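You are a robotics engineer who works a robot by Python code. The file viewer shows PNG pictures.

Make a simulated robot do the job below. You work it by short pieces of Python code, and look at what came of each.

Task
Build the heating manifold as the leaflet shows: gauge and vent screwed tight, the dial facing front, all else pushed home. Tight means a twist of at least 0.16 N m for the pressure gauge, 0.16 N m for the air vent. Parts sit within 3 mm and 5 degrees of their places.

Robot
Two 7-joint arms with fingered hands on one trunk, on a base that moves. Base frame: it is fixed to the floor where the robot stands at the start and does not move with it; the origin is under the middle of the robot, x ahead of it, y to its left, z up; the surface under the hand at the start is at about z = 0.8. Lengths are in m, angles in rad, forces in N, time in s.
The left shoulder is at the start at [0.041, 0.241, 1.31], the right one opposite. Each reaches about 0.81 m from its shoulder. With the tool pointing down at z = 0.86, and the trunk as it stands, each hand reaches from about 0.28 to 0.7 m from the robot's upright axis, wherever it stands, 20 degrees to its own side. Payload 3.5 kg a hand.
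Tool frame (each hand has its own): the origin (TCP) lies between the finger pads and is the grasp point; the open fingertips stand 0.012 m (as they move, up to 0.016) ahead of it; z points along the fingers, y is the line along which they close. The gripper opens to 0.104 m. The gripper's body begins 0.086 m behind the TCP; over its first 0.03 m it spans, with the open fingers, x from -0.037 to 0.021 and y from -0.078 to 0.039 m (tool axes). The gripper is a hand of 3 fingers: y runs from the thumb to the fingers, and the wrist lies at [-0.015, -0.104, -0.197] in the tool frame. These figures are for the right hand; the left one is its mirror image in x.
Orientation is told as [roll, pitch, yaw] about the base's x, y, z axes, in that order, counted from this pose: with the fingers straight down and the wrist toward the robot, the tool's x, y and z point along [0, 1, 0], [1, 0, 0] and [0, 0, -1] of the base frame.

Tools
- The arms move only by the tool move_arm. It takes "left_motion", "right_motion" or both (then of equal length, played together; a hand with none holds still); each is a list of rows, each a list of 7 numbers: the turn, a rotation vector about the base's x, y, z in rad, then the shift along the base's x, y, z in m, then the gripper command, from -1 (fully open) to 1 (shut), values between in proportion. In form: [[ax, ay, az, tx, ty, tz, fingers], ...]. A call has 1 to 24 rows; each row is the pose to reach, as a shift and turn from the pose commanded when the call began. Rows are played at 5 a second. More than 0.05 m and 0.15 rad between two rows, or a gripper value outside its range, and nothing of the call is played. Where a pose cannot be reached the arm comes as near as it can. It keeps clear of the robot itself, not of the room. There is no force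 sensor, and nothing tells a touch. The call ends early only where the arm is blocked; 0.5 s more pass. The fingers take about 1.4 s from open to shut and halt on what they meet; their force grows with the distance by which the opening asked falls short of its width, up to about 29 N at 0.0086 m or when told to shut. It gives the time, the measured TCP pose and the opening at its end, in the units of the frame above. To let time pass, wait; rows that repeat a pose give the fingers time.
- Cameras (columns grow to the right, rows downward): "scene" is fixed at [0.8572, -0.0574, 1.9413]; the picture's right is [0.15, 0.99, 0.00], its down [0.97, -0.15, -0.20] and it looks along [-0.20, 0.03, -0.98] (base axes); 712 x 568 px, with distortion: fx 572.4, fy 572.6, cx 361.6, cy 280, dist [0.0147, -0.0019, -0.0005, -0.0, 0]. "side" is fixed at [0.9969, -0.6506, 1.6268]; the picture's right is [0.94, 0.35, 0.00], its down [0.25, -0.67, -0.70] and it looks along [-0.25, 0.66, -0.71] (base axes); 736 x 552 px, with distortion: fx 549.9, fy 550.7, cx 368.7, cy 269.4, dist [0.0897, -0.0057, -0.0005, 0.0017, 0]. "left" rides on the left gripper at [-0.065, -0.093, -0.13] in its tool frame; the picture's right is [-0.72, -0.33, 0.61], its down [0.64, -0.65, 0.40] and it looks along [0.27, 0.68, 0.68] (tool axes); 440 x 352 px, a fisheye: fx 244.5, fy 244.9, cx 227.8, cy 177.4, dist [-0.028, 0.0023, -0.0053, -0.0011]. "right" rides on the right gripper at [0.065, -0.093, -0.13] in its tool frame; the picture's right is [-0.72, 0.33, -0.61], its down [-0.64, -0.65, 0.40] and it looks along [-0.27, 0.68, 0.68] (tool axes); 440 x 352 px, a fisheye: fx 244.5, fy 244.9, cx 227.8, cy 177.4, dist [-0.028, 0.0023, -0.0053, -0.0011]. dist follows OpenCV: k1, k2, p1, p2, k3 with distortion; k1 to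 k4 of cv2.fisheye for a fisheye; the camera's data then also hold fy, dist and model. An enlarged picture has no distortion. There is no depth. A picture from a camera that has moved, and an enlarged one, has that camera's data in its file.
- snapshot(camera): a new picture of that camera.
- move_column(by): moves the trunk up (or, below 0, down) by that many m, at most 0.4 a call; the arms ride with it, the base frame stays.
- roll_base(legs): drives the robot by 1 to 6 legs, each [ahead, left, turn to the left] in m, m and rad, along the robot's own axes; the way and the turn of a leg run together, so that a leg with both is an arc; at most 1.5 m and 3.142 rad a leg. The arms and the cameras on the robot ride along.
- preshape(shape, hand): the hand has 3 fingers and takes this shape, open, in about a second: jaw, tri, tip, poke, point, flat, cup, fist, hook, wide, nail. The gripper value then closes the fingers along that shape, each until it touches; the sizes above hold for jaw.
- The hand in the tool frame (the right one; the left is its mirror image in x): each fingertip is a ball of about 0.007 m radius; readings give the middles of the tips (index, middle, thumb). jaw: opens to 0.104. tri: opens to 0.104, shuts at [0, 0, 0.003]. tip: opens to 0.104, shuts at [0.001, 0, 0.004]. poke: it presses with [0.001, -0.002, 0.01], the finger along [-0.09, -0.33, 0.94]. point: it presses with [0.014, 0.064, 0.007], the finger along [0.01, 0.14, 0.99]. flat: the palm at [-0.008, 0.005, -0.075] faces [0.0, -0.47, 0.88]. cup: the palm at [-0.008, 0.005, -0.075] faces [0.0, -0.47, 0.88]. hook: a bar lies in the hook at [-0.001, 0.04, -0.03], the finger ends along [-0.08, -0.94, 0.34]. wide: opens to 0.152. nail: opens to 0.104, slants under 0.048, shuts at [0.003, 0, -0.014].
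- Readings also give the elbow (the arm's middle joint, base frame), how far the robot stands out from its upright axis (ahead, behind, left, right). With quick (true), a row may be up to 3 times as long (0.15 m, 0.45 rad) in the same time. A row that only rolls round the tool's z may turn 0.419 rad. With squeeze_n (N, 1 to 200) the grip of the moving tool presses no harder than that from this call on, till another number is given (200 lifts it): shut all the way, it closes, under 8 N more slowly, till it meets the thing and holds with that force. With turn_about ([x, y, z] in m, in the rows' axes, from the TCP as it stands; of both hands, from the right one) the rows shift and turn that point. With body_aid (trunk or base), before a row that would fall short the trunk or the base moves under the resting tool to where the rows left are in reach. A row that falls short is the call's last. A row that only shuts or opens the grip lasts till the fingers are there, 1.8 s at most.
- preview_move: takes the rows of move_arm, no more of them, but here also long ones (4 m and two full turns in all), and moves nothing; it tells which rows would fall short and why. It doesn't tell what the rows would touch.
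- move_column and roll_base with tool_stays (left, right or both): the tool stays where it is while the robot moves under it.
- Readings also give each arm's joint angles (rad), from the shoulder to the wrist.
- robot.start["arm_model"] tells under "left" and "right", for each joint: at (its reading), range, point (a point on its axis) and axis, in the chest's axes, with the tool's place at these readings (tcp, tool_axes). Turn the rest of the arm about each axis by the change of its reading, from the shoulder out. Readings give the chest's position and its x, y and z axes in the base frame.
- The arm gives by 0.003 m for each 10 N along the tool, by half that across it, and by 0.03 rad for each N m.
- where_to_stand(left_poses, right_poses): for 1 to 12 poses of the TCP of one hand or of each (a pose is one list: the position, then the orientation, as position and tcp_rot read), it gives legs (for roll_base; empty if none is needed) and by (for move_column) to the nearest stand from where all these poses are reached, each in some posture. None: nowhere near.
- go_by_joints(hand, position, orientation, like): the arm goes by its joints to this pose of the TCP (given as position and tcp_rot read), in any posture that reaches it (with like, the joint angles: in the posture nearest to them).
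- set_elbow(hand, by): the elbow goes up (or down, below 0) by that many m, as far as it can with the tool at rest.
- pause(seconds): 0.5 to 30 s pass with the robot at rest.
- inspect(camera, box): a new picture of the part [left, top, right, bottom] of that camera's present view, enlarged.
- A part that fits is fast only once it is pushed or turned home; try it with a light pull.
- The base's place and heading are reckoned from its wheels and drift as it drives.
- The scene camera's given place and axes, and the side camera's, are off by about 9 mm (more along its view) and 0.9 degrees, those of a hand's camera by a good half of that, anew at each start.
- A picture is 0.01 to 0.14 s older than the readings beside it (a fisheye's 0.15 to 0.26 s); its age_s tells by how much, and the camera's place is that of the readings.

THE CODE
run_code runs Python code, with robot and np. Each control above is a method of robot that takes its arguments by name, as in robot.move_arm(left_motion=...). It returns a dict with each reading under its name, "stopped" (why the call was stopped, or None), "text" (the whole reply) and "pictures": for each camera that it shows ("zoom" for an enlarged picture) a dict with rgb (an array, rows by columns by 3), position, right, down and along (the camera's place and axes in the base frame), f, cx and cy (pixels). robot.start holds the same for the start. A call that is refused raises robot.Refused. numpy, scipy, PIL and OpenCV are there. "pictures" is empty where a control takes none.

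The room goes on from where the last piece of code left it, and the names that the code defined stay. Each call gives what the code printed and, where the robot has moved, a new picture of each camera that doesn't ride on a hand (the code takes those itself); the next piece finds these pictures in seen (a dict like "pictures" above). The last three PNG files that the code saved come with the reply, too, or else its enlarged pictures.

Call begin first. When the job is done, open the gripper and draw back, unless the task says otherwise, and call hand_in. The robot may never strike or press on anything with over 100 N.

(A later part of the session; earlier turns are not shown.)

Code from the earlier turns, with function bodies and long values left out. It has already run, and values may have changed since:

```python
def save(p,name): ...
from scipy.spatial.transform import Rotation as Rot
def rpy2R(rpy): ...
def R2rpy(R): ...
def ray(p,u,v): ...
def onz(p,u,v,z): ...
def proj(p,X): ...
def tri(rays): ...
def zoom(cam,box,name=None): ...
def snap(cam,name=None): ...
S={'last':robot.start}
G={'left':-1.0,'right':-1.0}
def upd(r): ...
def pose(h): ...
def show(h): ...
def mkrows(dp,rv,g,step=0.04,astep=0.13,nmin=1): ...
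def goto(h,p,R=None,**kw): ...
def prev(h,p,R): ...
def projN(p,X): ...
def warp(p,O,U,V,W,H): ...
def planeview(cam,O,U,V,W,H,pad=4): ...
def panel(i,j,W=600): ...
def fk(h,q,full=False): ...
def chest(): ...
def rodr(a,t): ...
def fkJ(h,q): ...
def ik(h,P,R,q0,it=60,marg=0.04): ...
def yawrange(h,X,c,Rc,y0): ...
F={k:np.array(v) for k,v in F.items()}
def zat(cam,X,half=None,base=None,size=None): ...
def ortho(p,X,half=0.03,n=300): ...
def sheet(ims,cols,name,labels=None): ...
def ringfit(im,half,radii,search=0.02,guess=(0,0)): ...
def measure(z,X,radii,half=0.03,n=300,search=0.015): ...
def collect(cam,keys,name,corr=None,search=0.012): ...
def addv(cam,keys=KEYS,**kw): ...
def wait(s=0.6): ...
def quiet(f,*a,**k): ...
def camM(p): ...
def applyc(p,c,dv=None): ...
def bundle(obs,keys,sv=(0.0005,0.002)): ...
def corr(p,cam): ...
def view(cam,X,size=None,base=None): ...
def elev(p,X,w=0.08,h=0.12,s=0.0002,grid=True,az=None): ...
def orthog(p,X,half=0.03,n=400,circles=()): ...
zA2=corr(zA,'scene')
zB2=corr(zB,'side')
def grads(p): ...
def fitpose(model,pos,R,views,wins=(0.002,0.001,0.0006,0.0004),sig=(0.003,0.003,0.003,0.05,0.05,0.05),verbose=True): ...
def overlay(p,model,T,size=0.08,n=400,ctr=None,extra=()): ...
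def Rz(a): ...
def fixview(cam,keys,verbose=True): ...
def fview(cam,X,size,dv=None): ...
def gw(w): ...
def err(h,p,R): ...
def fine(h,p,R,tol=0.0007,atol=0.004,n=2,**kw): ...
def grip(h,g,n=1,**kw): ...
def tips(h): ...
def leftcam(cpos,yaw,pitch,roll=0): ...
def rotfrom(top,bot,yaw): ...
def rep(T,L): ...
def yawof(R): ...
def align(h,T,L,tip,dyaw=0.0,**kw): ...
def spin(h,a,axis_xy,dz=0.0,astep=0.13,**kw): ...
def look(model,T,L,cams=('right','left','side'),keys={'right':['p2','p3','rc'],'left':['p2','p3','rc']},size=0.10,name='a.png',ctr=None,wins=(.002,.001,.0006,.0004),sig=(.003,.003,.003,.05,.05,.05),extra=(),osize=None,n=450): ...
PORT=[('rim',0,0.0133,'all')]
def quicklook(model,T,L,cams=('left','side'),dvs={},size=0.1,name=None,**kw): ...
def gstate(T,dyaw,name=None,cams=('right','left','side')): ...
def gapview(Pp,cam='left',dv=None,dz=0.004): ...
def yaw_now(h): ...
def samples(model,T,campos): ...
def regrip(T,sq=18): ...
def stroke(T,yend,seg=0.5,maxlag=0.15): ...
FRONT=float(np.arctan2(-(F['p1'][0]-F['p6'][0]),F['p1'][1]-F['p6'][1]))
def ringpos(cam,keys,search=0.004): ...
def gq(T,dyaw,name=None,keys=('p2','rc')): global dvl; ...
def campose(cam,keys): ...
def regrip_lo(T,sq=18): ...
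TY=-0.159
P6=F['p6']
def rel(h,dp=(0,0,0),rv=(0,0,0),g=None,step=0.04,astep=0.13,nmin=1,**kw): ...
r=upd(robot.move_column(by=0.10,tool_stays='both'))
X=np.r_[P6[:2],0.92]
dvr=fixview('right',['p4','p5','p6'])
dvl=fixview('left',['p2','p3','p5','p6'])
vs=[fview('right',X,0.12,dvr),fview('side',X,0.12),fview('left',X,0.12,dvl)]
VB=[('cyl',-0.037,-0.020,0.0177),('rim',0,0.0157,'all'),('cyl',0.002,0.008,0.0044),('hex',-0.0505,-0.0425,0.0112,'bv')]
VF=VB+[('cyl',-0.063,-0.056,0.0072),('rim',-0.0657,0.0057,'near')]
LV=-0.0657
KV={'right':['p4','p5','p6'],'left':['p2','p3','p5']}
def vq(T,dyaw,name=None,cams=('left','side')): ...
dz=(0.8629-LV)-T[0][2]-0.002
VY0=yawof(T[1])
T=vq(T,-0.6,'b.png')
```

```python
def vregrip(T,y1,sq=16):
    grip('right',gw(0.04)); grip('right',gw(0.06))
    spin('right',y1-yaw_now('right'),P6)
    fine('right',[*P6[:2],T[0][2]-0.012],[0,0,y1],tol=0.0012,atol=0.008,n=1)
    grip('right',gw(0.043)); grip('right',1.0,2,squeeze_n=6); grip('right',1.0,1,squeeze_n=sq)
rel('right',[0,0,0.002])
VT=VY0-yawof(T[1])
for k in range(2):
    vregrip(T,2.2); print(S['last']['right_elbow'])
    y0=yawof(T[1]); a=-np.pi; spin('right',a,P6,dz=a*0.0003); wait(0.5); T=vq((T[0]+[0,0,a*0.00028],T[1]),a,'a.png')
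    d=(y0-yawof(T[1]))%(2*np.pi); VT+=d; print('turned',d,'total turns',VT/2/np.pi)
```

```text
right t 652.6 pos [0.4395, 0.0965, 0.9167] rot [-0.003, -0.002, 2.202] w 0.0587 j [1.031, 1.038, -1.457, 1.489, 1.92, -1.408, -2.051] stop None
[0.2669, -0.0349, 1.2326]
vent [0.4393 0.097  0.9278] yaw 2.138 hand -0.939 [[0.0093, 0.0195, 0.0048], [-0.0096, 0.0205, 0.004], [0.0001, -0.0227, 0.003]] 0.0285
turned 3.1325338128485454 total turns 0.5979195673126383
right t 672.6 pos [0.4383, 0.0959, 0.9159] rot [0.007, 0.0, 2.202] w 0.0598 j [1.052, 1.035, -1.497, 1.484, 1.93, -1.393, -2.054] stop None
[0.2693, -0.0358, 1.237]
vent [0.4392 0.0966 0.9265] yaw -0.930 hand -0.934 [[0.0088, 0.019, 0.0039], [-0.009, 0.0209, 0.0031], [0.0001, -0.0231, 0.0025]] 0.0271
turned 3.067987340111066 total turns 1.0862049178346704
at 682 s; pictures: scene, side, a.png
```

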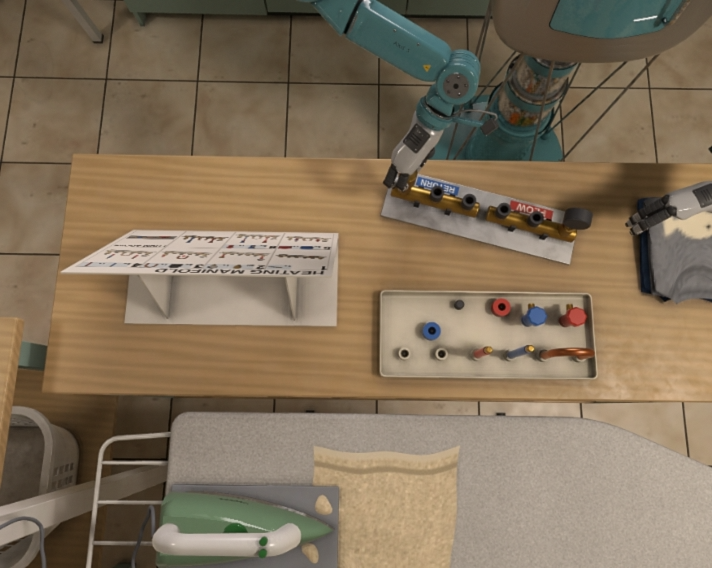

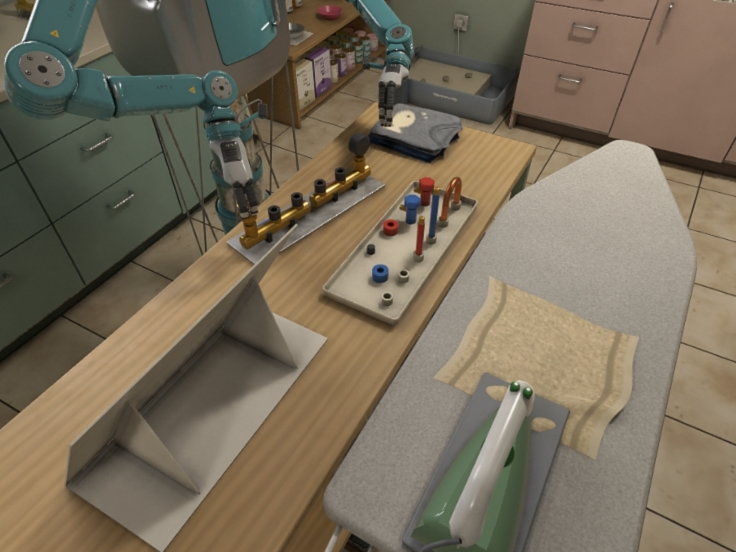

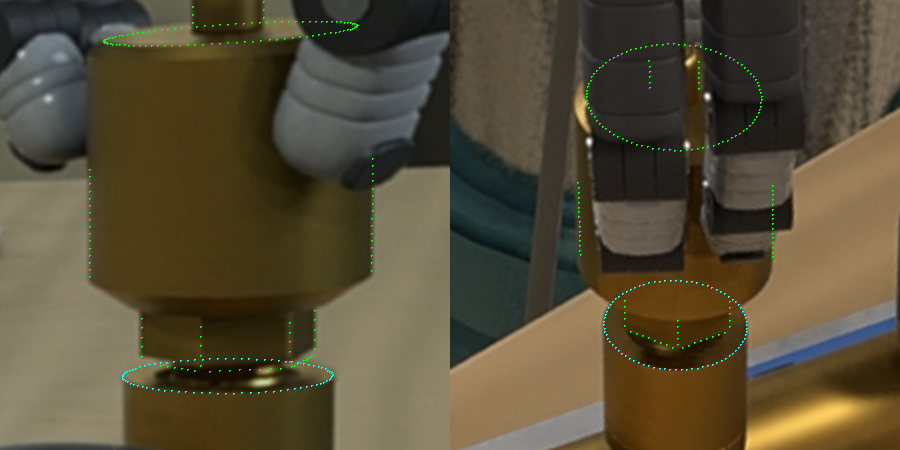

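```python
for k in range(2):
    vregrip(T,2.2)
    for a in (-np.pi/2,-np.pi/2):
        y0=yawof(T[1]); spin('right',a,P6,dz=a*0.0003); wait(0.5); T=vq((T[0]+[0,0,a*0.0003],T[1]),a,'a.png')
        d=(y0-yawof(T[1]))%(2*np.pi); VT+=d; print('turned',d,'total turns',VT/2/np.pi)
```

```text
right t 691.5 pos [0.4392, 0.0976, 0.914] rot [0.004, 0.0, 2.206] w 0.0589 j [1.107, 1.033, -1.574, 1.482, 1.96, -1.367, -2.066] stop None
vent [0.4392 0.0969 0.9261] yaw -2.461 hand 0.631 [[0.0089, 0.0206, 0.0035], [-0.0091, 0.0217, 0.0033], [0.0003, -0.0228, 0.0034]] 0.0272
turned 1.5311349800618146 total turns 1.329892618452419
vent [0.4394 0.0977 0.926 ] yaw 2.295 hand -0.937 [[0.0089, 0.0206, 0.0035], [-0.0101, 0.0197, 0.0039], [0.0003, -0.0228, 0.0034]] 0.0264
turned 1.527120498997233 total turns 1.5729413945647903
right t 711.9 pos [0.4383, 0.0952, 0.914] rot [0.001, -0.001, 2.197] w 0.0578 j [1.143, 1.03, -1.632, 1.47, 1.991, -1.344, -2.084] stop None
vent [0.4392 0.0969 0.9252] yaw 0.722 hand 0.633 [[0.0077, 0.02, 0.0036], [-0.0087, 0.0204, 0.0031], [0.0016, -0.023, 0.0027]] 0.0287
turned 1.573783599550925 total turns 1.823416833790276
vent [0.4393 0.0973 0.925 ] yaw -0.771 hand -0.941 [[0.0096, 0.0199, 0.0025], [-0.0086, 0.0205, 0.0033], [0.0009, -0.0232, 0.0027]] 0.029
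turned 1.4926391658189555 total turns 2.060977735282926
at 722 s; pictures: scene, side, a.png
```

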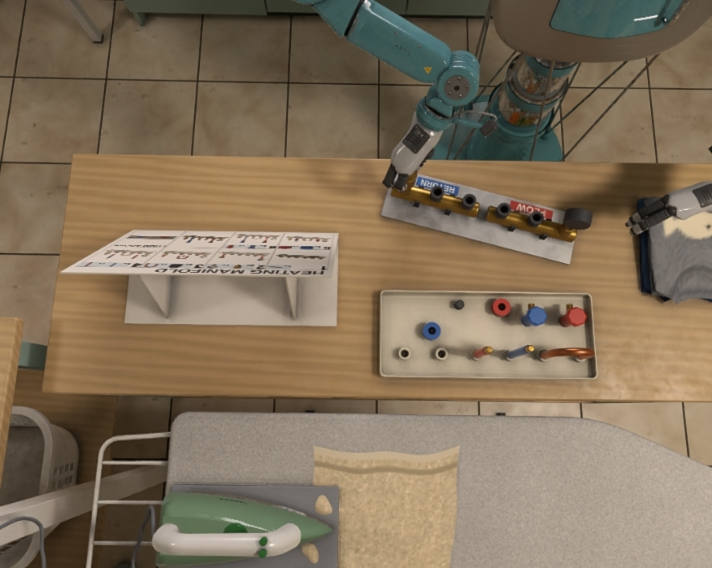

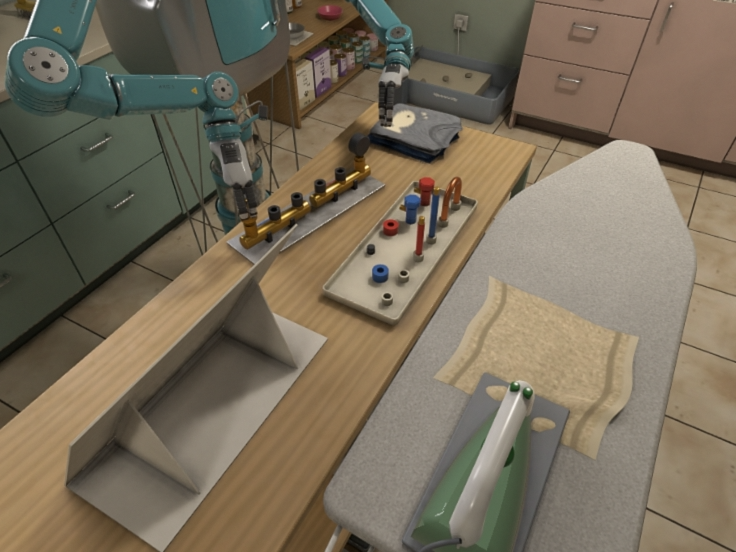

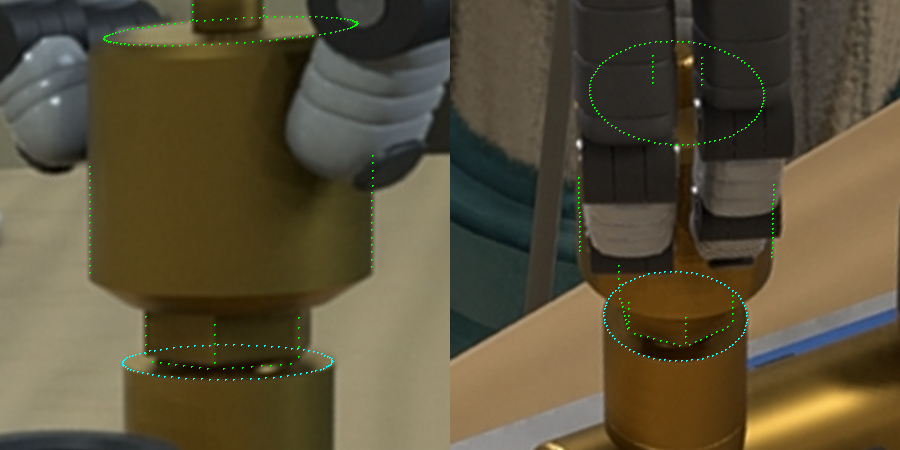

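```python
def vstep(a,guess=None,name='a.png'):
    global T,VT
    y0=yawof(T[1]); spin('right',a,P6,dz=a*0.00026 if abs(a)>0.3 else 0); wait(0.5)
    g=a if guess is None else guess
    T=vq((T[0]+[0,0,g*0.00026],T[1]),g,name)
    d=(y0-yawof(T[1])+1)%(2*np.pi)-1; VT+=d; print('  hand %.3f turned %.3f total turns %.3f'%(a,d,VT/2/np.pi)); return d
vregrip(T,2.2); vstep(-np.pi/2); vstep(-np.pi/2)
vregrip(T,2.2,sq=20); vstep(-1.6); vstep(-0.5)
```

```text
right t 732.4 pos [0.4385, 0.098, 0.913] rot [0.001, 0.003, 2.195] w 0.0584 j [1.206, 1.033, -1.716, 1.491, 2.021, -1.309, -2.08] stop None
vent [0.4393 0.097  0.9242] yaw -2.377 hand 0.623 [[0.0092, 0.0197, 0.0044], [-0.0079, 0.0188, 0.0039], [0.0006, -0.0241, 0.0037]] 0.0273
  hand -1.571 turned 1.606 total turns 2.317
vent [0.4394 0.0977 0.9243] yaw 2.382 hand -0.939 [[0.0092, 0.0197, 0.0044], [-0.0079, 0.0188, 0.0039], [-0.0006, -0.023, 0.0025]] 0.0267
  hand -1.571 turned 1.524 total turns 2.559
right t 752.6 pos [0.4376, 0.0962, 0.9122] rot [0.002, 0.008, 2.202] w 0.058 j [1.262, 1.023, -1.815, 1.482, 2.058, -1.269, -2.108] stop None
vent [0.4393 0.0969 0.9233] yaw 0.750 hand 0.603 [[0.0087, 0.0199, 0.0039], [-0.0101, 0.021, 0.0038], [0.0008, -0.0221, 0.0031]] 0.0256
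  hand -1.600 turned 1.632 total turns 2.819
vent [0.4393 0.0969 0.9232] yaw 0.283 hand 0.104 [[0.0079, 0.0196, 0.0045], [-0.0101, 0.021, 0.0038], [-0.0004, -0.0218, 0.0026]] 0.0256
  hand -0.500 turned 0.467 total turns 2.893
at 761 s; pictures: scene, side, a.png
```

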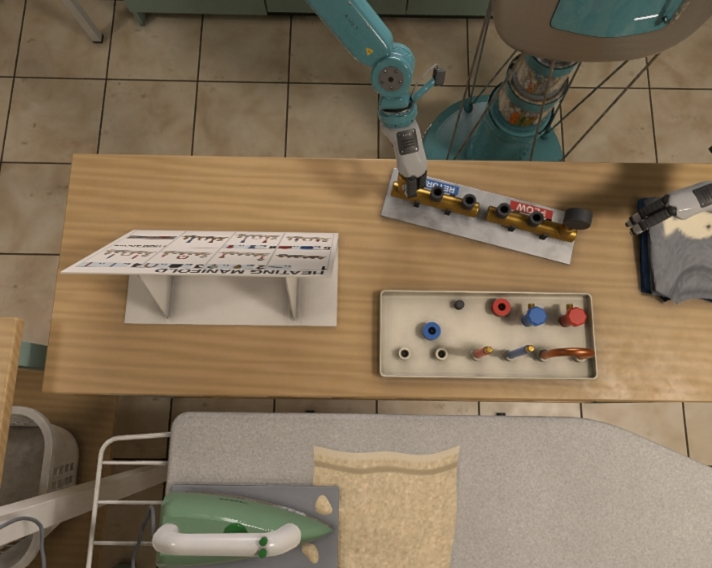

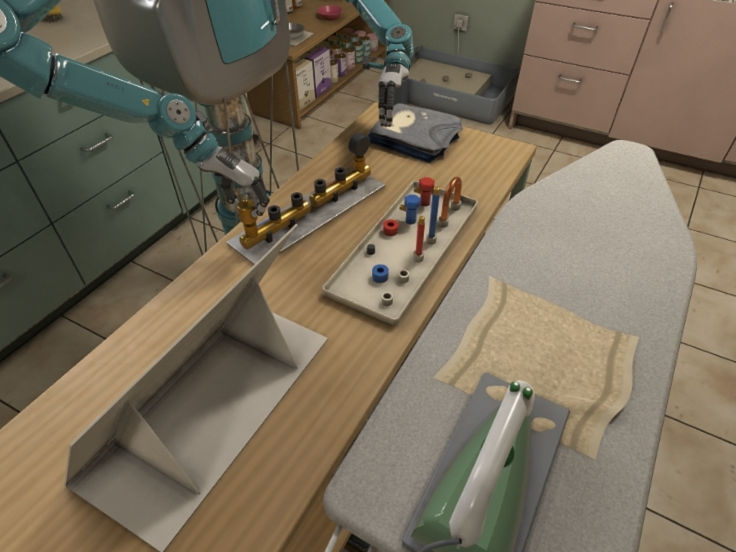

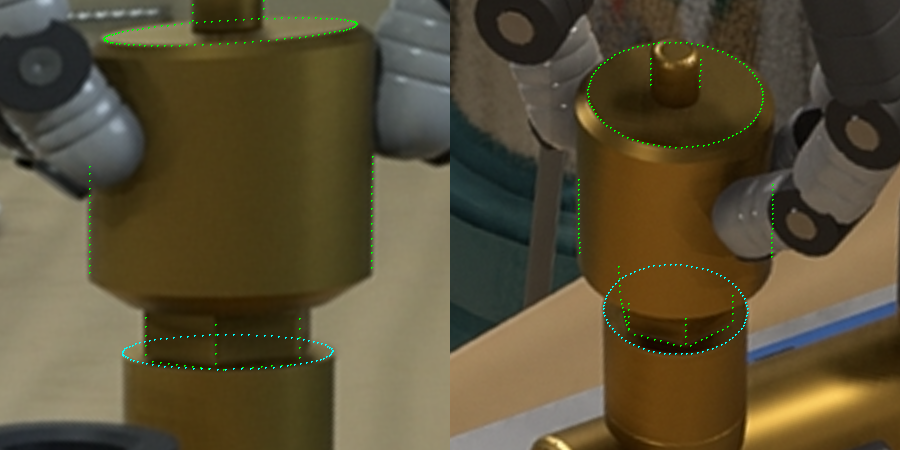

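```python
for a in (-0.2,-0.2,-0.15,-0.12,-0.1,-0.1,-0.08,-0.08):
    rem=VY0-yawof(T[1])
    d=vstep(a,guess=max(a*0.7,min(rem,0)))
    if yaw_now('right')<-0.9: break
show('right')
```

```text
vent [0.4394 0.097  0.9231] yaw 0.035 hand -0.095 [[0.0091, 0.0194, 0.0044], [-0.0089, 0.0207, 0.004], [-0.0004, -0.0218, 0.0026]] 0.0258
  hand -0.200 turned 0.248 total turns 2.933
vent [0.4393 0.0969 0.9232] yaw -0.065 hand -0.290 [[0.0092, 0.0194, 0.004], [-0.0083, 0.021, 0.0044], [-0.0006, -0.0218, 0.0027]] 0.0255
  hand -0.200 turned 0.099 total turns 2.949
vent [0.4393 0.0969 0.9231] yaw -0.187 hand -0.441 [[0.0092, 0.0194, 0.004], [-0.0083, 0.021, 0.0044], [-0.001, -0.0229, 0.003]] 0.0255
  hand -0.150 turned 0.122 total turns 2.968
vent [0.4393 0.0969 0.9232] yaw -0.291 hand -0.560 [[0.0092, 0.0194, 0.004], [-0.0083, 0.021, 0.0044], [-0.0005, -0.0223, 0.0035]] 0.0255
  hand -0.120 turned 0.104 total turns 2.985
vent [0.4393 0.0967 0.9231] yaw -0.388 hand -0.656 [[0.0092, 0.0194, 0.004], [-0.0083, 0.021, 0.0044], [-0.0009, -0.023, 0.003]] 0.0252
  hand -0.100 turned 0.097 total turns 3.000
vent [0.4393 0.0968 0.9232] yaw -0.394 hand -0.754 [[0.0091, 0.0179, 0.0046], [-0.0083, 0.021, 0.0044], [0.0035, -0.0225, 0.0031]] 0.0254
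  hand -0.100 turned 0.006 total turns 3.001
vent [0.4393 0.0967 0.9231] yaw -0.398 hand -0.836 [[0.0091, 0.0179, 0.0046], [-0.0082, 0.022, 0.0039], [0.0021, -0.0225, 0.0029]] 0.025
  hand -0.080 turned 0.003 total turns 3.002
vent [0.4392 0.0968 0.9229] yaw -0.403 hand -0.911 [[0.0088, 0.0176, 0.0036], [-0.0082, 0.022, 0.0039], [0.0005, -0.023, 0.0031]] 0.0251
  hand -0.080 turned 0.006 total turns 3.002
right t 770.9 pos [0.4429, 0.0996, 0.9114] rot [0.008, 0.009, -0.911] w 0.0251 j [0.784, 1.126, -1.517, 2.225, 0.25, -1.536, 2.073] stop None
at 771 s; pictures: scene, side, a.png
```

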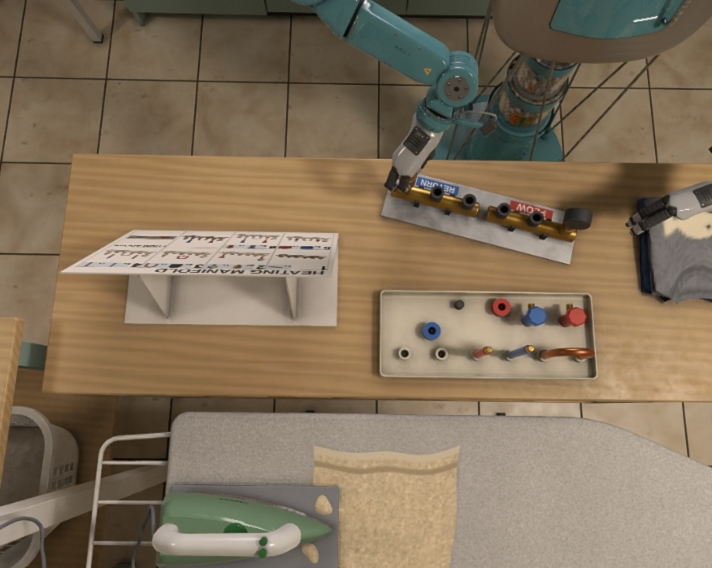

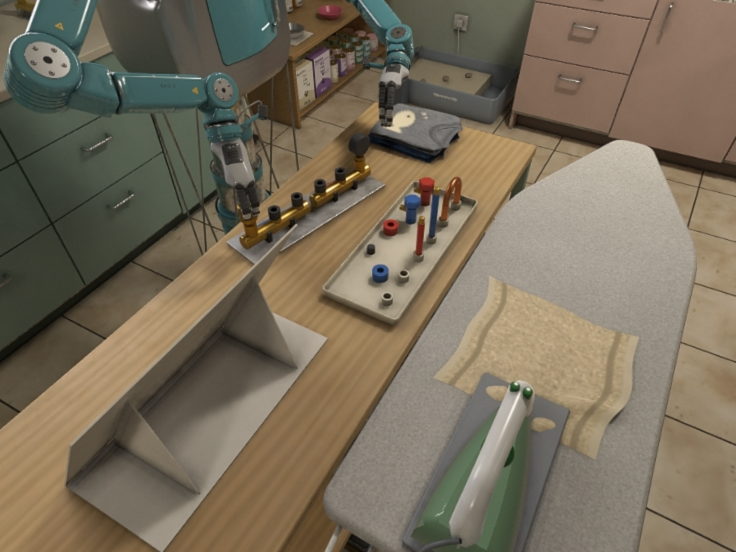

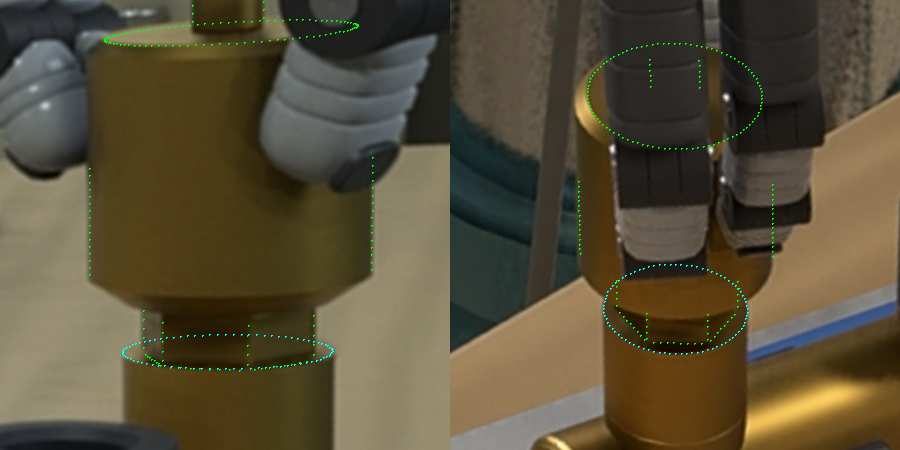

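```python
wait(1.0)
pa,Ma=campose('right',['p4','p5','rc','bc']); show('right')
grip('right',gw(0.05)); wait(); show('right')
pb,Mb=campose('right',['p4','p5','rc','bc'])
print('spring back',(pb-pa)*1000,Rot.from_matrix(Mb@Ma.T).as_rotvec())
grip('right',gw(0.06))
rel('right',[0,0,0.05],step=0.015); goto('right',[0.50,0.12,0.98],[0,0,-0.3]); wait()
T=vq(T,0,'a.png',cams=('left','side','scene')); Tvent=T
_=ringpos('scene',['p2','p3','p4'])
```

```text
['p4', 'p5', 'rc', 'bc']
right t 771.9 pos [0.4429, 0.0996, 0.9114] rot [0.008, 0.009, -0.911] w 0.0251 j [0.784, 1.126, -1.517, 2.225, 0.25, -1.536, 2.073] stop None
right t 773.9 pos [0.4427, 0.098, 0.9111] rot [0.002, 0.007, -0.923] w 0.0507 j [0.784, 1.126, -1.515, 2.224, 0.255, -1.546, 2.08] stop None
['p4', 'p5', 'rc', 'bc']
spring back [ 0.9319 -1.8403 -0.2864] [-0.0027  0.0017 -0.0133]
vent [0.4393 0.0968 0.9232] yaw -0.394 hand -0.304 [[0.0092, 0.0372, 0.0029], [-0.0085, 0.0368, 0.0048], [-0.0003, -0.0381, 0.0032]] 0.0579
scene p2 [-0.0159 -0.105 ] 0.9
scene p3 [-0.0022 -0.07  ] 0.94
scene p4 [-0.0197 -0.0104] 0.92
at 778 s; pictures: scene, side, a.png
```

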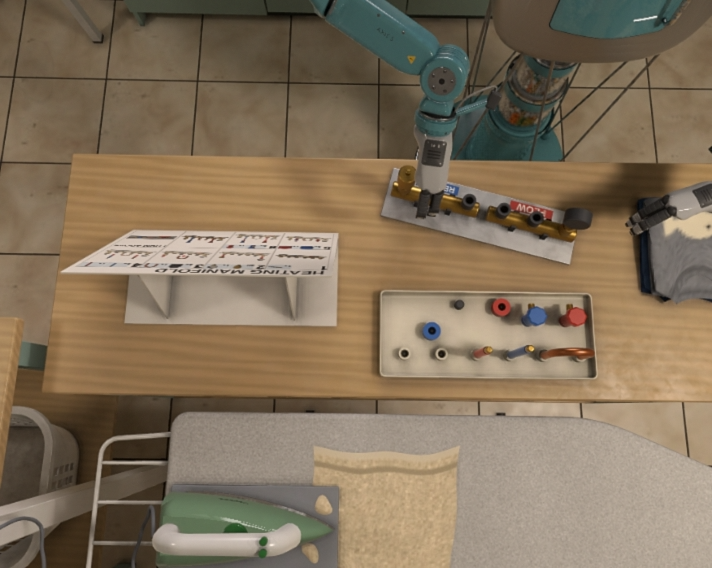

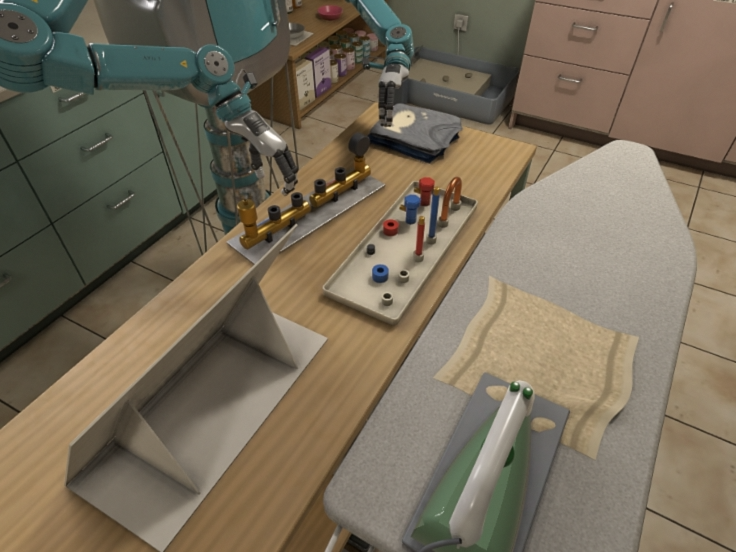

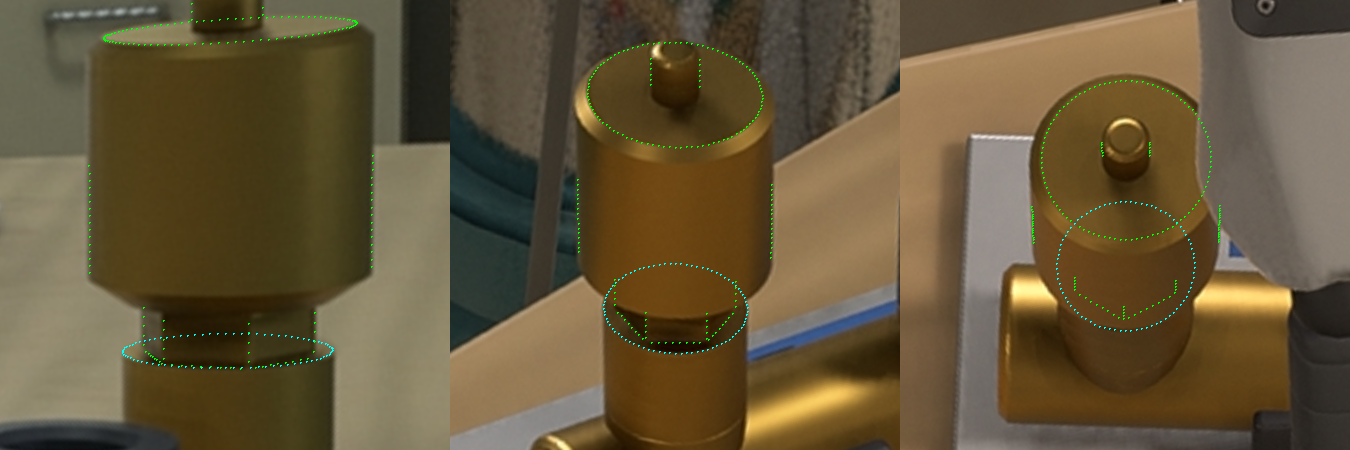

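```python
goto('right',[0.66,0.19,0.95],[0,-0.15,TY]); wait(); show('right')
dvr=fixview('right',['rc','p3','p2'])
X=np.r_[F['cap'][:2],0.815]
vs=[fview('right',X,0.05,dvr),fview('side',X,0.05),fview('scene',X,0.05)]
CAP=[('rim',0,0.0078,'all'),('cyl',-0.007,-0.002,0.009),('cyl',-0.017,-0.009,0.0097)]
Tc=fitpose(CAP,F['cap'],np.eye(3),vs,sig=(.003,.003,.003,.001,.001,.001)); print(Tc[0])
sheet([overlay(p,CAP,Tc,size=0.04,n=400,ctr=X) for p in vs]+[elev(p,np.r_[Tc[0][:2],0.815],w=0.04,h=0.04,s=0.0001) for p in vs],3,'a.png')
UX=tri([ray(zA2,545,478),ray(zB2,640,125)])[0]; print(UX)
XU=np.array([0.815,0.362,0.85])
vu=[fview('right',XU,0.14,dvr),fview('side',XU,0.14),fview('scene',XU,0.14)]
sheet([elev(p,XU,w=0.12,h=0.12,s=0.00025,az=TY) for p in vu[:2]]+[orthog(vu[2],np.r_[XU[:2],0.82],half=0.06,n=480)],3,'b.png')
```

```text
right t 779.9 pos [0.6602, 0.1904, 0.9491] rot [0.002, -0.151, -0.154] w 0.0579 j [1.066, 0.757, -1.491, 1.719, 0.328, -1.002, 1.33] stop None
right fix ['rc', 'p3'] [ 1.0627 -0.9946  0.1291 -1.1345 -1.5956  0.3649] res 0.009088646518879228
inliers ['27/74', '28/74', '30/74'] dx [-0.0011  0.0017  0.0002 -0.      0.0001  0.    ]
[0.6844 0.1716 0.8241]
[0.8148 0.3245 0.9251]
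at 780 s; pictures: scene, side, a.png, b.png
```

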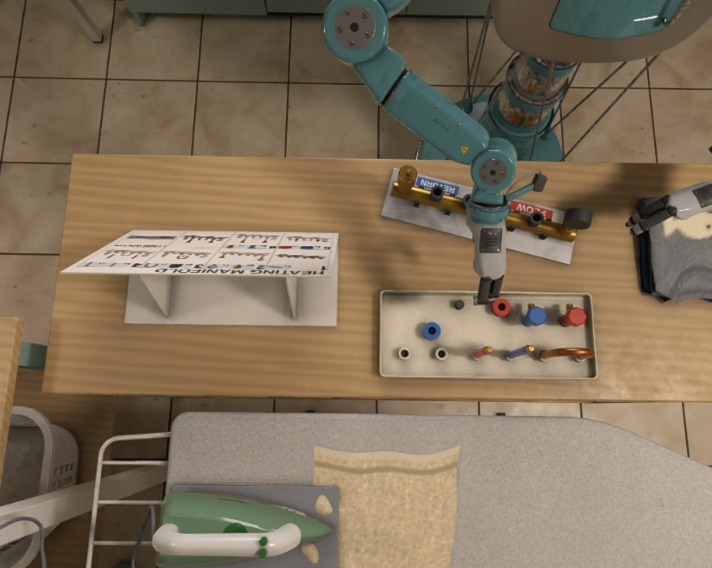

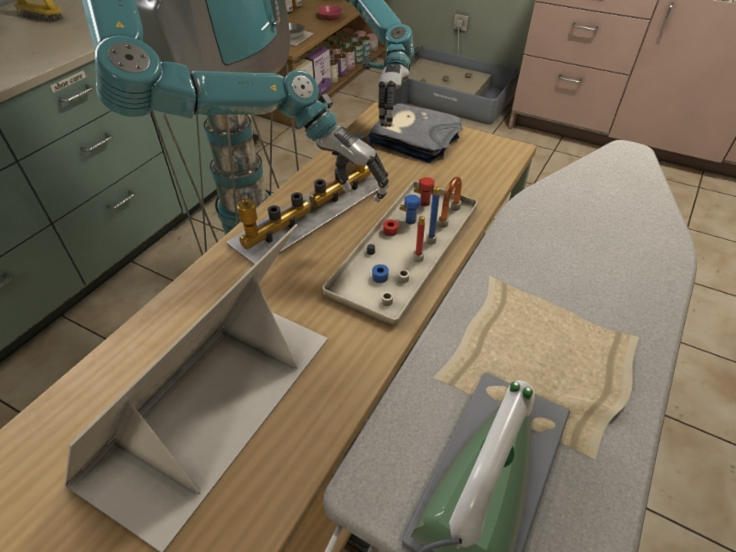

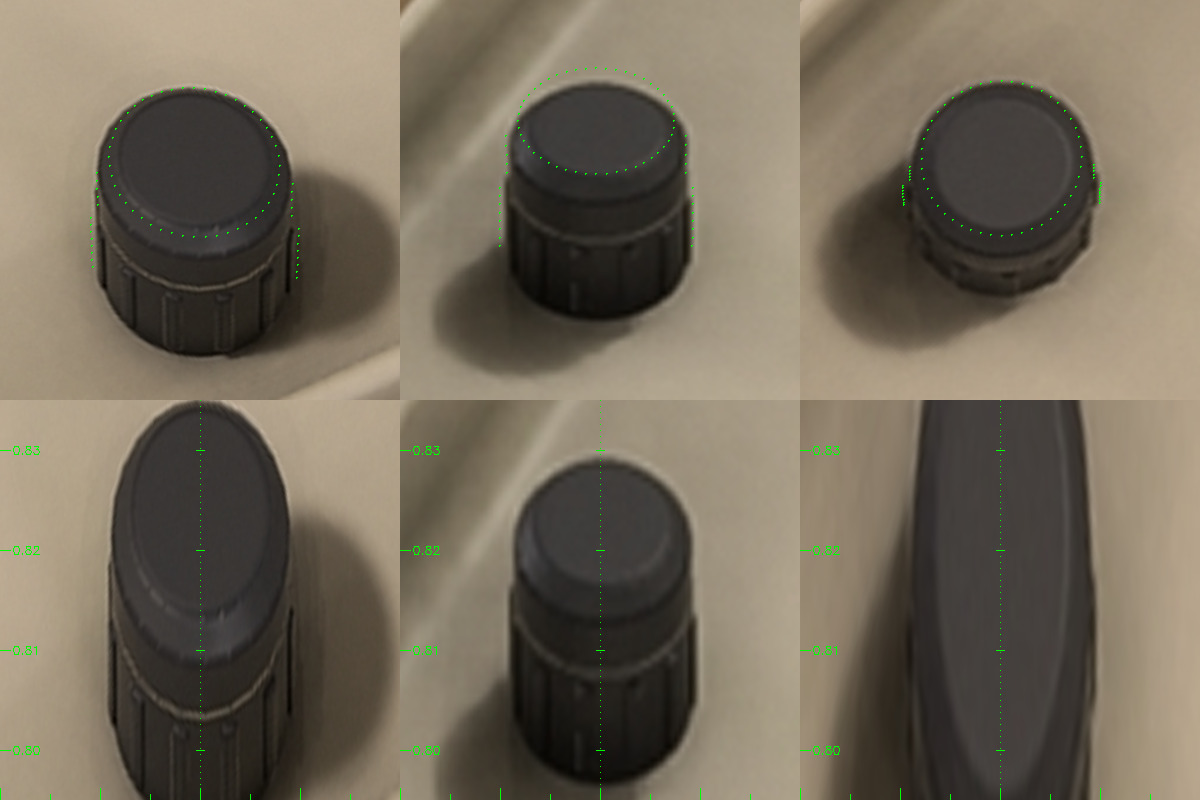

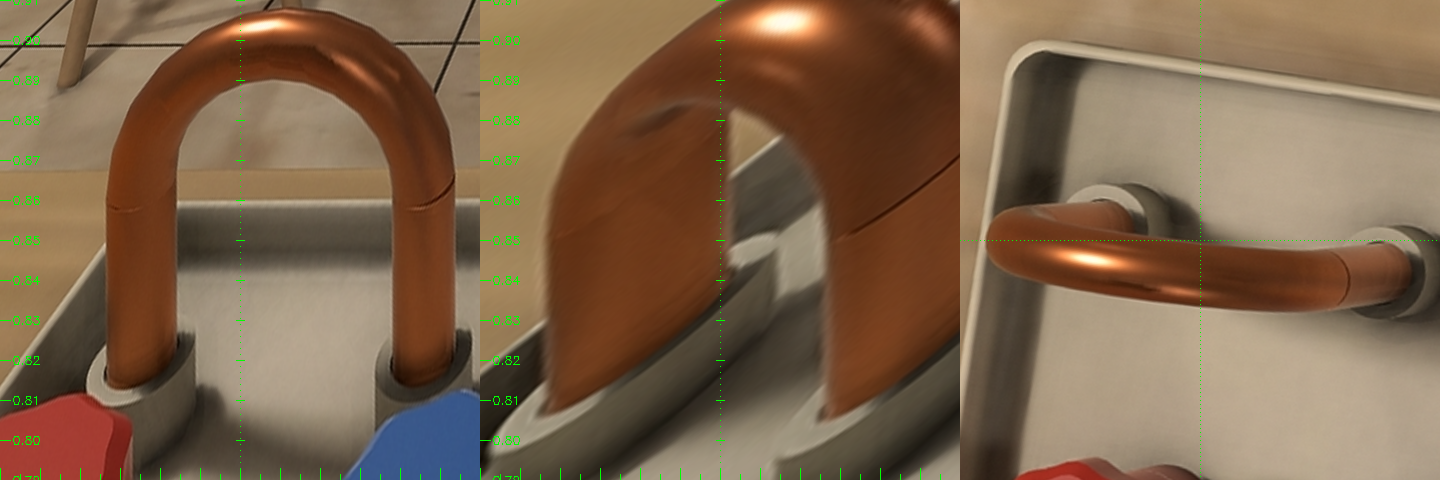

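```python
F['cap']=np.array([0.6846,0.1715,0.8228])
X=np.r_[F['cap'][:2],0.82]
ims=[orthog(fview(c,X,0.09,dvr if c=='right' else None),X,half=0.04,n=400,circles=(0.009,0.02)) for c in ['right','side','scene']]
sheet(ims,3,'a.png')
print(prev('right',[*F['cap'][:2],0.82],[0,0,TY+np.pi/2]))
```

```text
right hand would fall short: row 1 (row 1: the arm is stretched; short by 0.028 m and 0.314 rad; the last pose is in reach with the trunk moved by -0.15 m; with body_aid the robot looks for a place from which the rows are in reach)
right fingertips at the last pose, as now bent (base frame): [[0.682, 0.209, 0.817], [0.7, 0.206, 0.817], [0.679, 0.134, 0.818]]
at 780 s; pictures: scene, side, a.png
```

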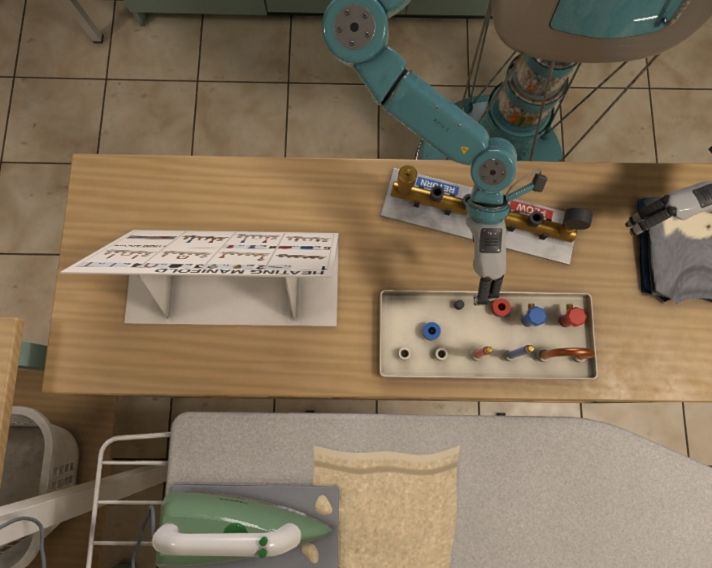

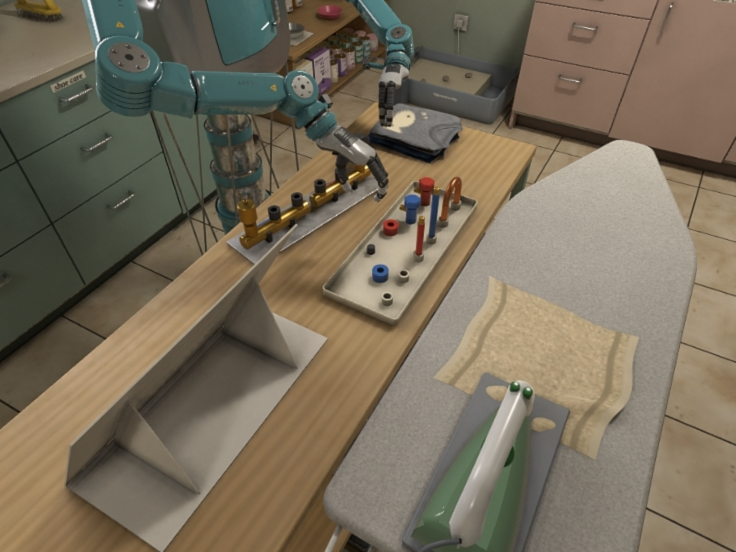

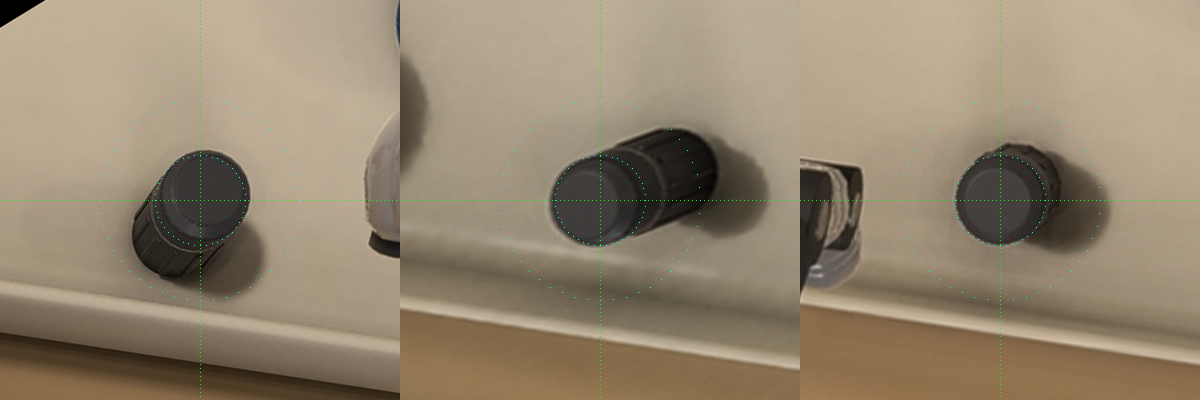

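```python
r=upd(robot.move_column(by=-0.125,tool_stays='both')); print(r['stopped'],r['chest position'],r['right_elbow'],r['left_elbow']); show('right'); show('left')
CY=TY+1.4
print(prev('right',[*F['cap'][:2],0.82],[0,0,CY]).split('\n')[0])
goto('right',[0.66,0.17,0.97],[0,0,CY],g=gw(0.032))
fine('right',[*F['cap'][:2],0.86],[0,0,CY],tol=0.001,atol=0.008,n=1,step=0.025)
fine('right',[*F['cap'][:2],0.8205],[0,0,CY],tol=0.0009,atol=0.008,n=1,step=0.008); tips('right'); print(S['last']['right_elbow'])
CAP=[('rim',0,0.0068,'all'),('cyl',-0.006,-0.002,0.0088),('cyl',-0.017,-0.008,0.0091),('rim',-0.0178,0.009,'near')]
Tc=(F['cap'],np.eye(3)); X=np.r_[F['cap'][:2],0.82]
dvr=fixview('right',['rc','bc'])
sheet([overlay(v,CAP,Tc,size=0.08,n=450,ctr=X) for v in [fview('right',X,0.08,dvr),fview('side',X,0.08),fview('scene',X,0.08)]],3,'a.png')
```

```text
None [0.2021, 0.4671, 1.2061] [0.3461, -0.0204, 1.1309] [0.4031, 0.9221, 1.0503]
right t 782.5 pos [0.66, 0.1894, 0.9504] rot [0.002, -0.153, -0.154] w 0.0579 j [1.326, 0.887, -1.377, 2.044, 0.576, -1.276, 1.243] stop None
left t 782.5 pos [0.5986, 0.5, 0.9255] rot [0.004, -0.6, -1.332] w 0.0047 j [0.639, 0.988, -0.904, 2.039, 1.751, -0.424, -0.819] stop None
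every row is in reach
right t 787.9 pos [0.6853, 0.1716, 0.8598] rot [0.0, -0.001, 1.237] w 0.0329 j [1.297, 0.661, -1.34, 1.077, 1.906, -1.094, -1.189] stop None
right t 790.8 pos [0.684, 0.1712, 0.8231] rot [0.001, 0.0, 1.241] w 0.0329 j [1.229, 0.607, -1.321, 0.974, 1.904, -1.066, -1.279] stop None
tips [[0.0091, 0.0232, 0.004], [-0.009, 0.0228, 0.0034], [-0.0003, -0.0249, 0.0039]] w 0.0329
[0.3947, 0.0414, 1.0917]
right fix ['rc', 'bc'] [-0.4936  0.6864 -1.3169 -0.1137  1.3219  0.5136] res 0.019536717058930904
at 791 s; pictures: scene, side, a.png
```

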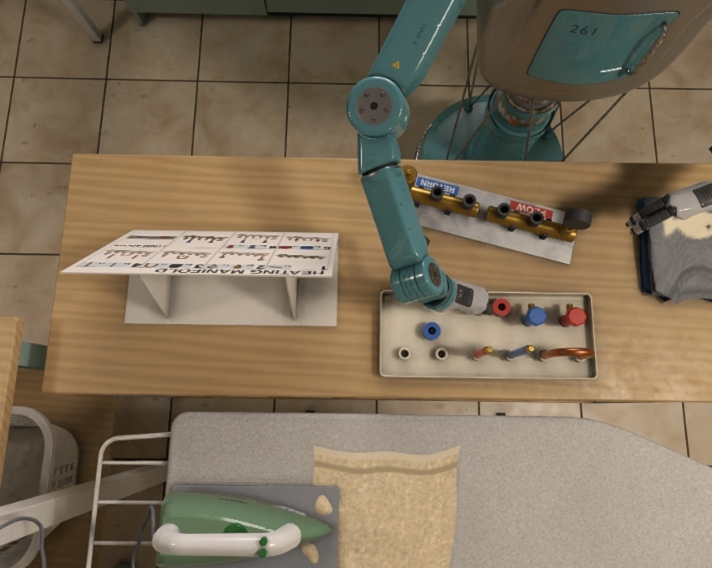

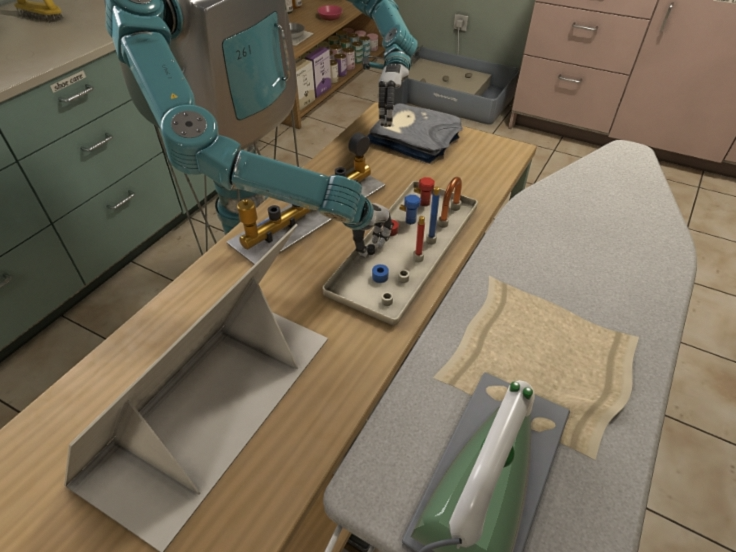

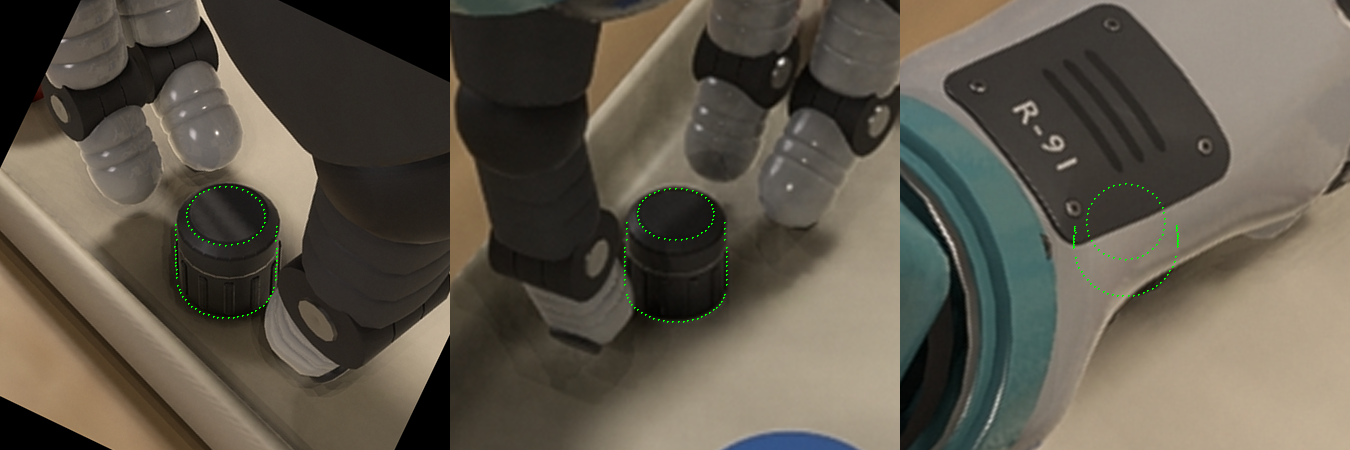

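```python
rel('right',[0.0008,0.0,-0.0022]); wait(0.5); show('right')
grip('right',gw(0.022)); tips('right'); grip('right',1.0,2,squeeze_n=4); tips('right'); grip('right',1.0,2,squeeze_n=10); tips('right')
rel('right',[0,0,0.03],step=0.008); wait(); show('right'); tips('right')
T=look(CAP,(F['cap']+[0,0,0.03],np.eye(3)),-0.0178,cams=('right','side'),keys={'right':['rc','bc']},size=0.06,wins=(.003,.002,.001,.0006,.0004))
```

```text
right t 792.0 pos [0.6867, 0.1709, 0.8205] rot [0.001, 0.0, 1.241] w 0.0329 j [1.227, 0.6, -1.319, 0.96, 1.906, -1.068, -1.288] stop None
tips [[0.0072, 0.0165, 0.0041], [-0.009, 0.0169, 0.003], [-0.0006, -0.0175, 0.0015]] w 0.0221
tips [[0.0082, 0.013, 0.0043], [-0.0079, 0.0114, 0.0041], [-0.0004, -0.0135, 0.0029]] w 0.0119
tips [[0.0082, 0.013, 0.0043], [-0.0082, 0.0109, 0.0027], [-0.0002, -0.0115, 0.0025]] w 0.0104
right t 796.8 pos [0.6867, 0.1707, 0.8513] rot [0.001, 0.0, 1.24] w 0.0105 j [1.293, 0.649, -1.356, 1.051, 1.922, -1.082, -1.215] stop None
tips [[0.0082, 0.013, 0.0043], [-0.0082, 0.0109, 0.0027], [-0.0002, -0.0115, 0.0025]] w 0.0105
right fix ['rc', 'bc'] [-0.3715  0.7408 -0.3298  1.0295  0.6757  0.1264] res 0.01915400776535514
inliers ['53/96', '42/96'] dx [ 0.001   0.0016  0.0014 -0.0556 -0.002   0.0006]
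org [0.6856 0.1731 0.8542] tip [0.6856 0.1721 0.8364] axis [-0.002   0.0556  0.9985] yaw 0.0007
at 797 s; pictures: scene, side, a.png
```

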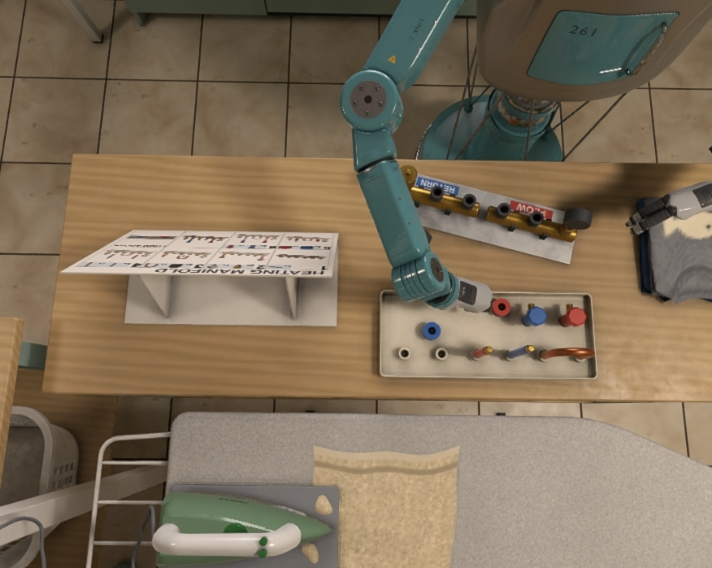

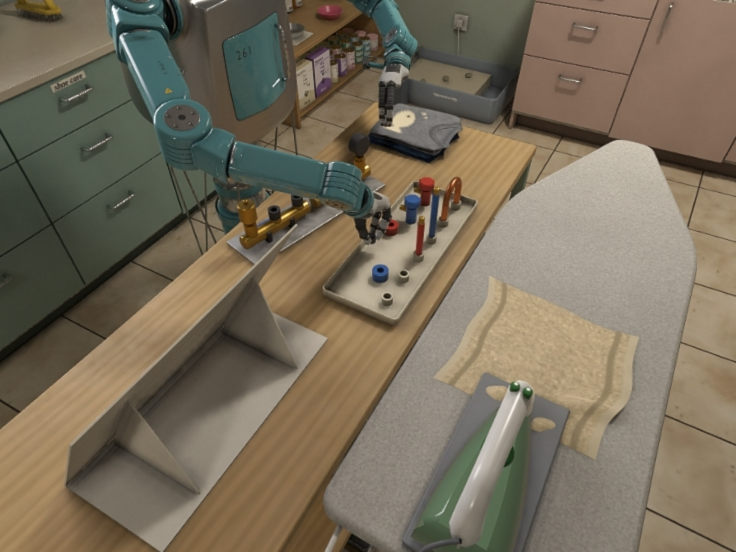

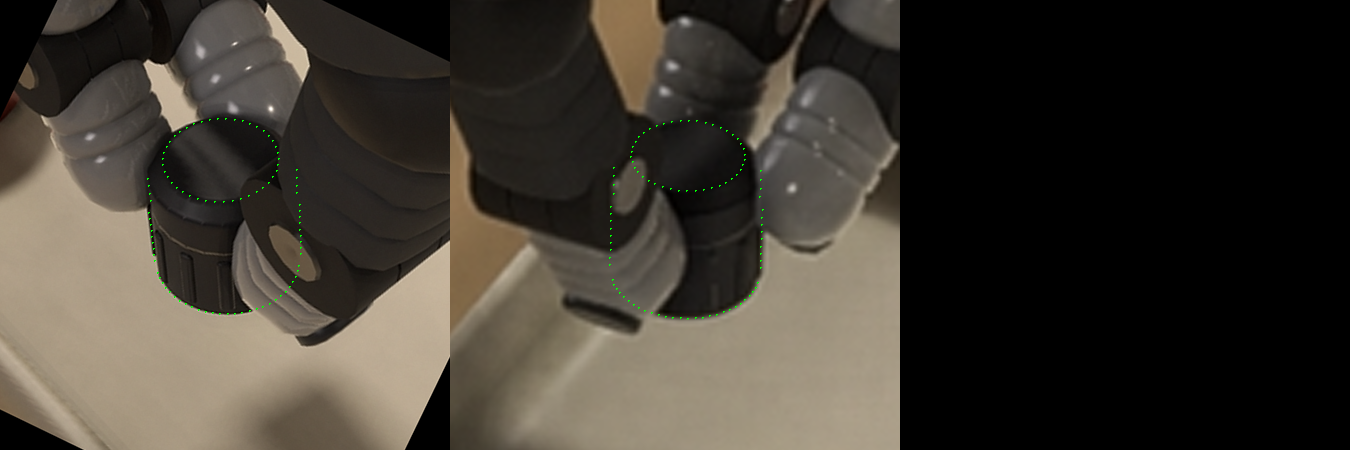

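```python
p0,R0h=pose('right'); Th=(R0h.T@(T[0]-p0),R0h.T@T[1])
def held(h,Th): 
    p,R=pose(h); return (p+R@Th[0],R@Th[1])
rel('right',[0,0,0.125],step=0.025)
print(prev('right',[*P6[:2],0.96],[0,0,FRONT+1.4]).split('\n')[0])
goto('right',[*P6[:2],0.975],[0,0,FRONT+1.4],step=0.03); goto('right',[*P6[:2],0.96],step=0.01); wait(); show('right'); tips('right')
VTOP=np.r_[P6[:2],Tvent[0][2]]; PIN=[('cyl',0.001,0.008,0.0044),('rim',0,0.0157,'all')]
KV={'right':['p4','p5','rc'],'left':['p2','p3','p5']}
T=look(CAP,held('right',Th),-0.0178,keys=KV,size=0.07,wins=(.003,.002,.001,.0006,.0004),extra=[(PIN,(VTOP,np.eye(3)))],ctr=VTOP+[0,0,0.02])
```

```text
every row is in reach
right t 801.9 pos [0.4398, 0.0961, 0.9619] rot [-0.002, -0.004, 0.995] w 0.0104 j [1.278, 1.698, -1.347, 2.213, 1.963, -0.885, -0.831] stop None
tips [[0.0083, 0.0134, 0.0041], [-0.0082, 0.0109, 0.0027], [-0.0002, -0.0115, 0.0025]] w 0.0104
right fix ['p4', 'p5'] [ 0.2847 -0.0663  0.0406 -0.381  -0.261   0.3967] res 0.04199924465279665
left fix ['p2', 'p3', 'p5'] [ 0.2157 -0.1422  0.2628  1.0753 -0.8936 -0.2105] res 0.1154304220274252
inliers ['51/96', '46/96', '54/96'] dx [ 0.001  -0.0005 -0.0008  0.0057 -0.0073  0.001 ]
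org [0.4403 0.0982 0.9639] tip [0.4403 0.0973 0.9462] axis [-0.0005  0.047   0.9989] yaw -0.2434
at 802 s; pictures: scene, side, a.png
```

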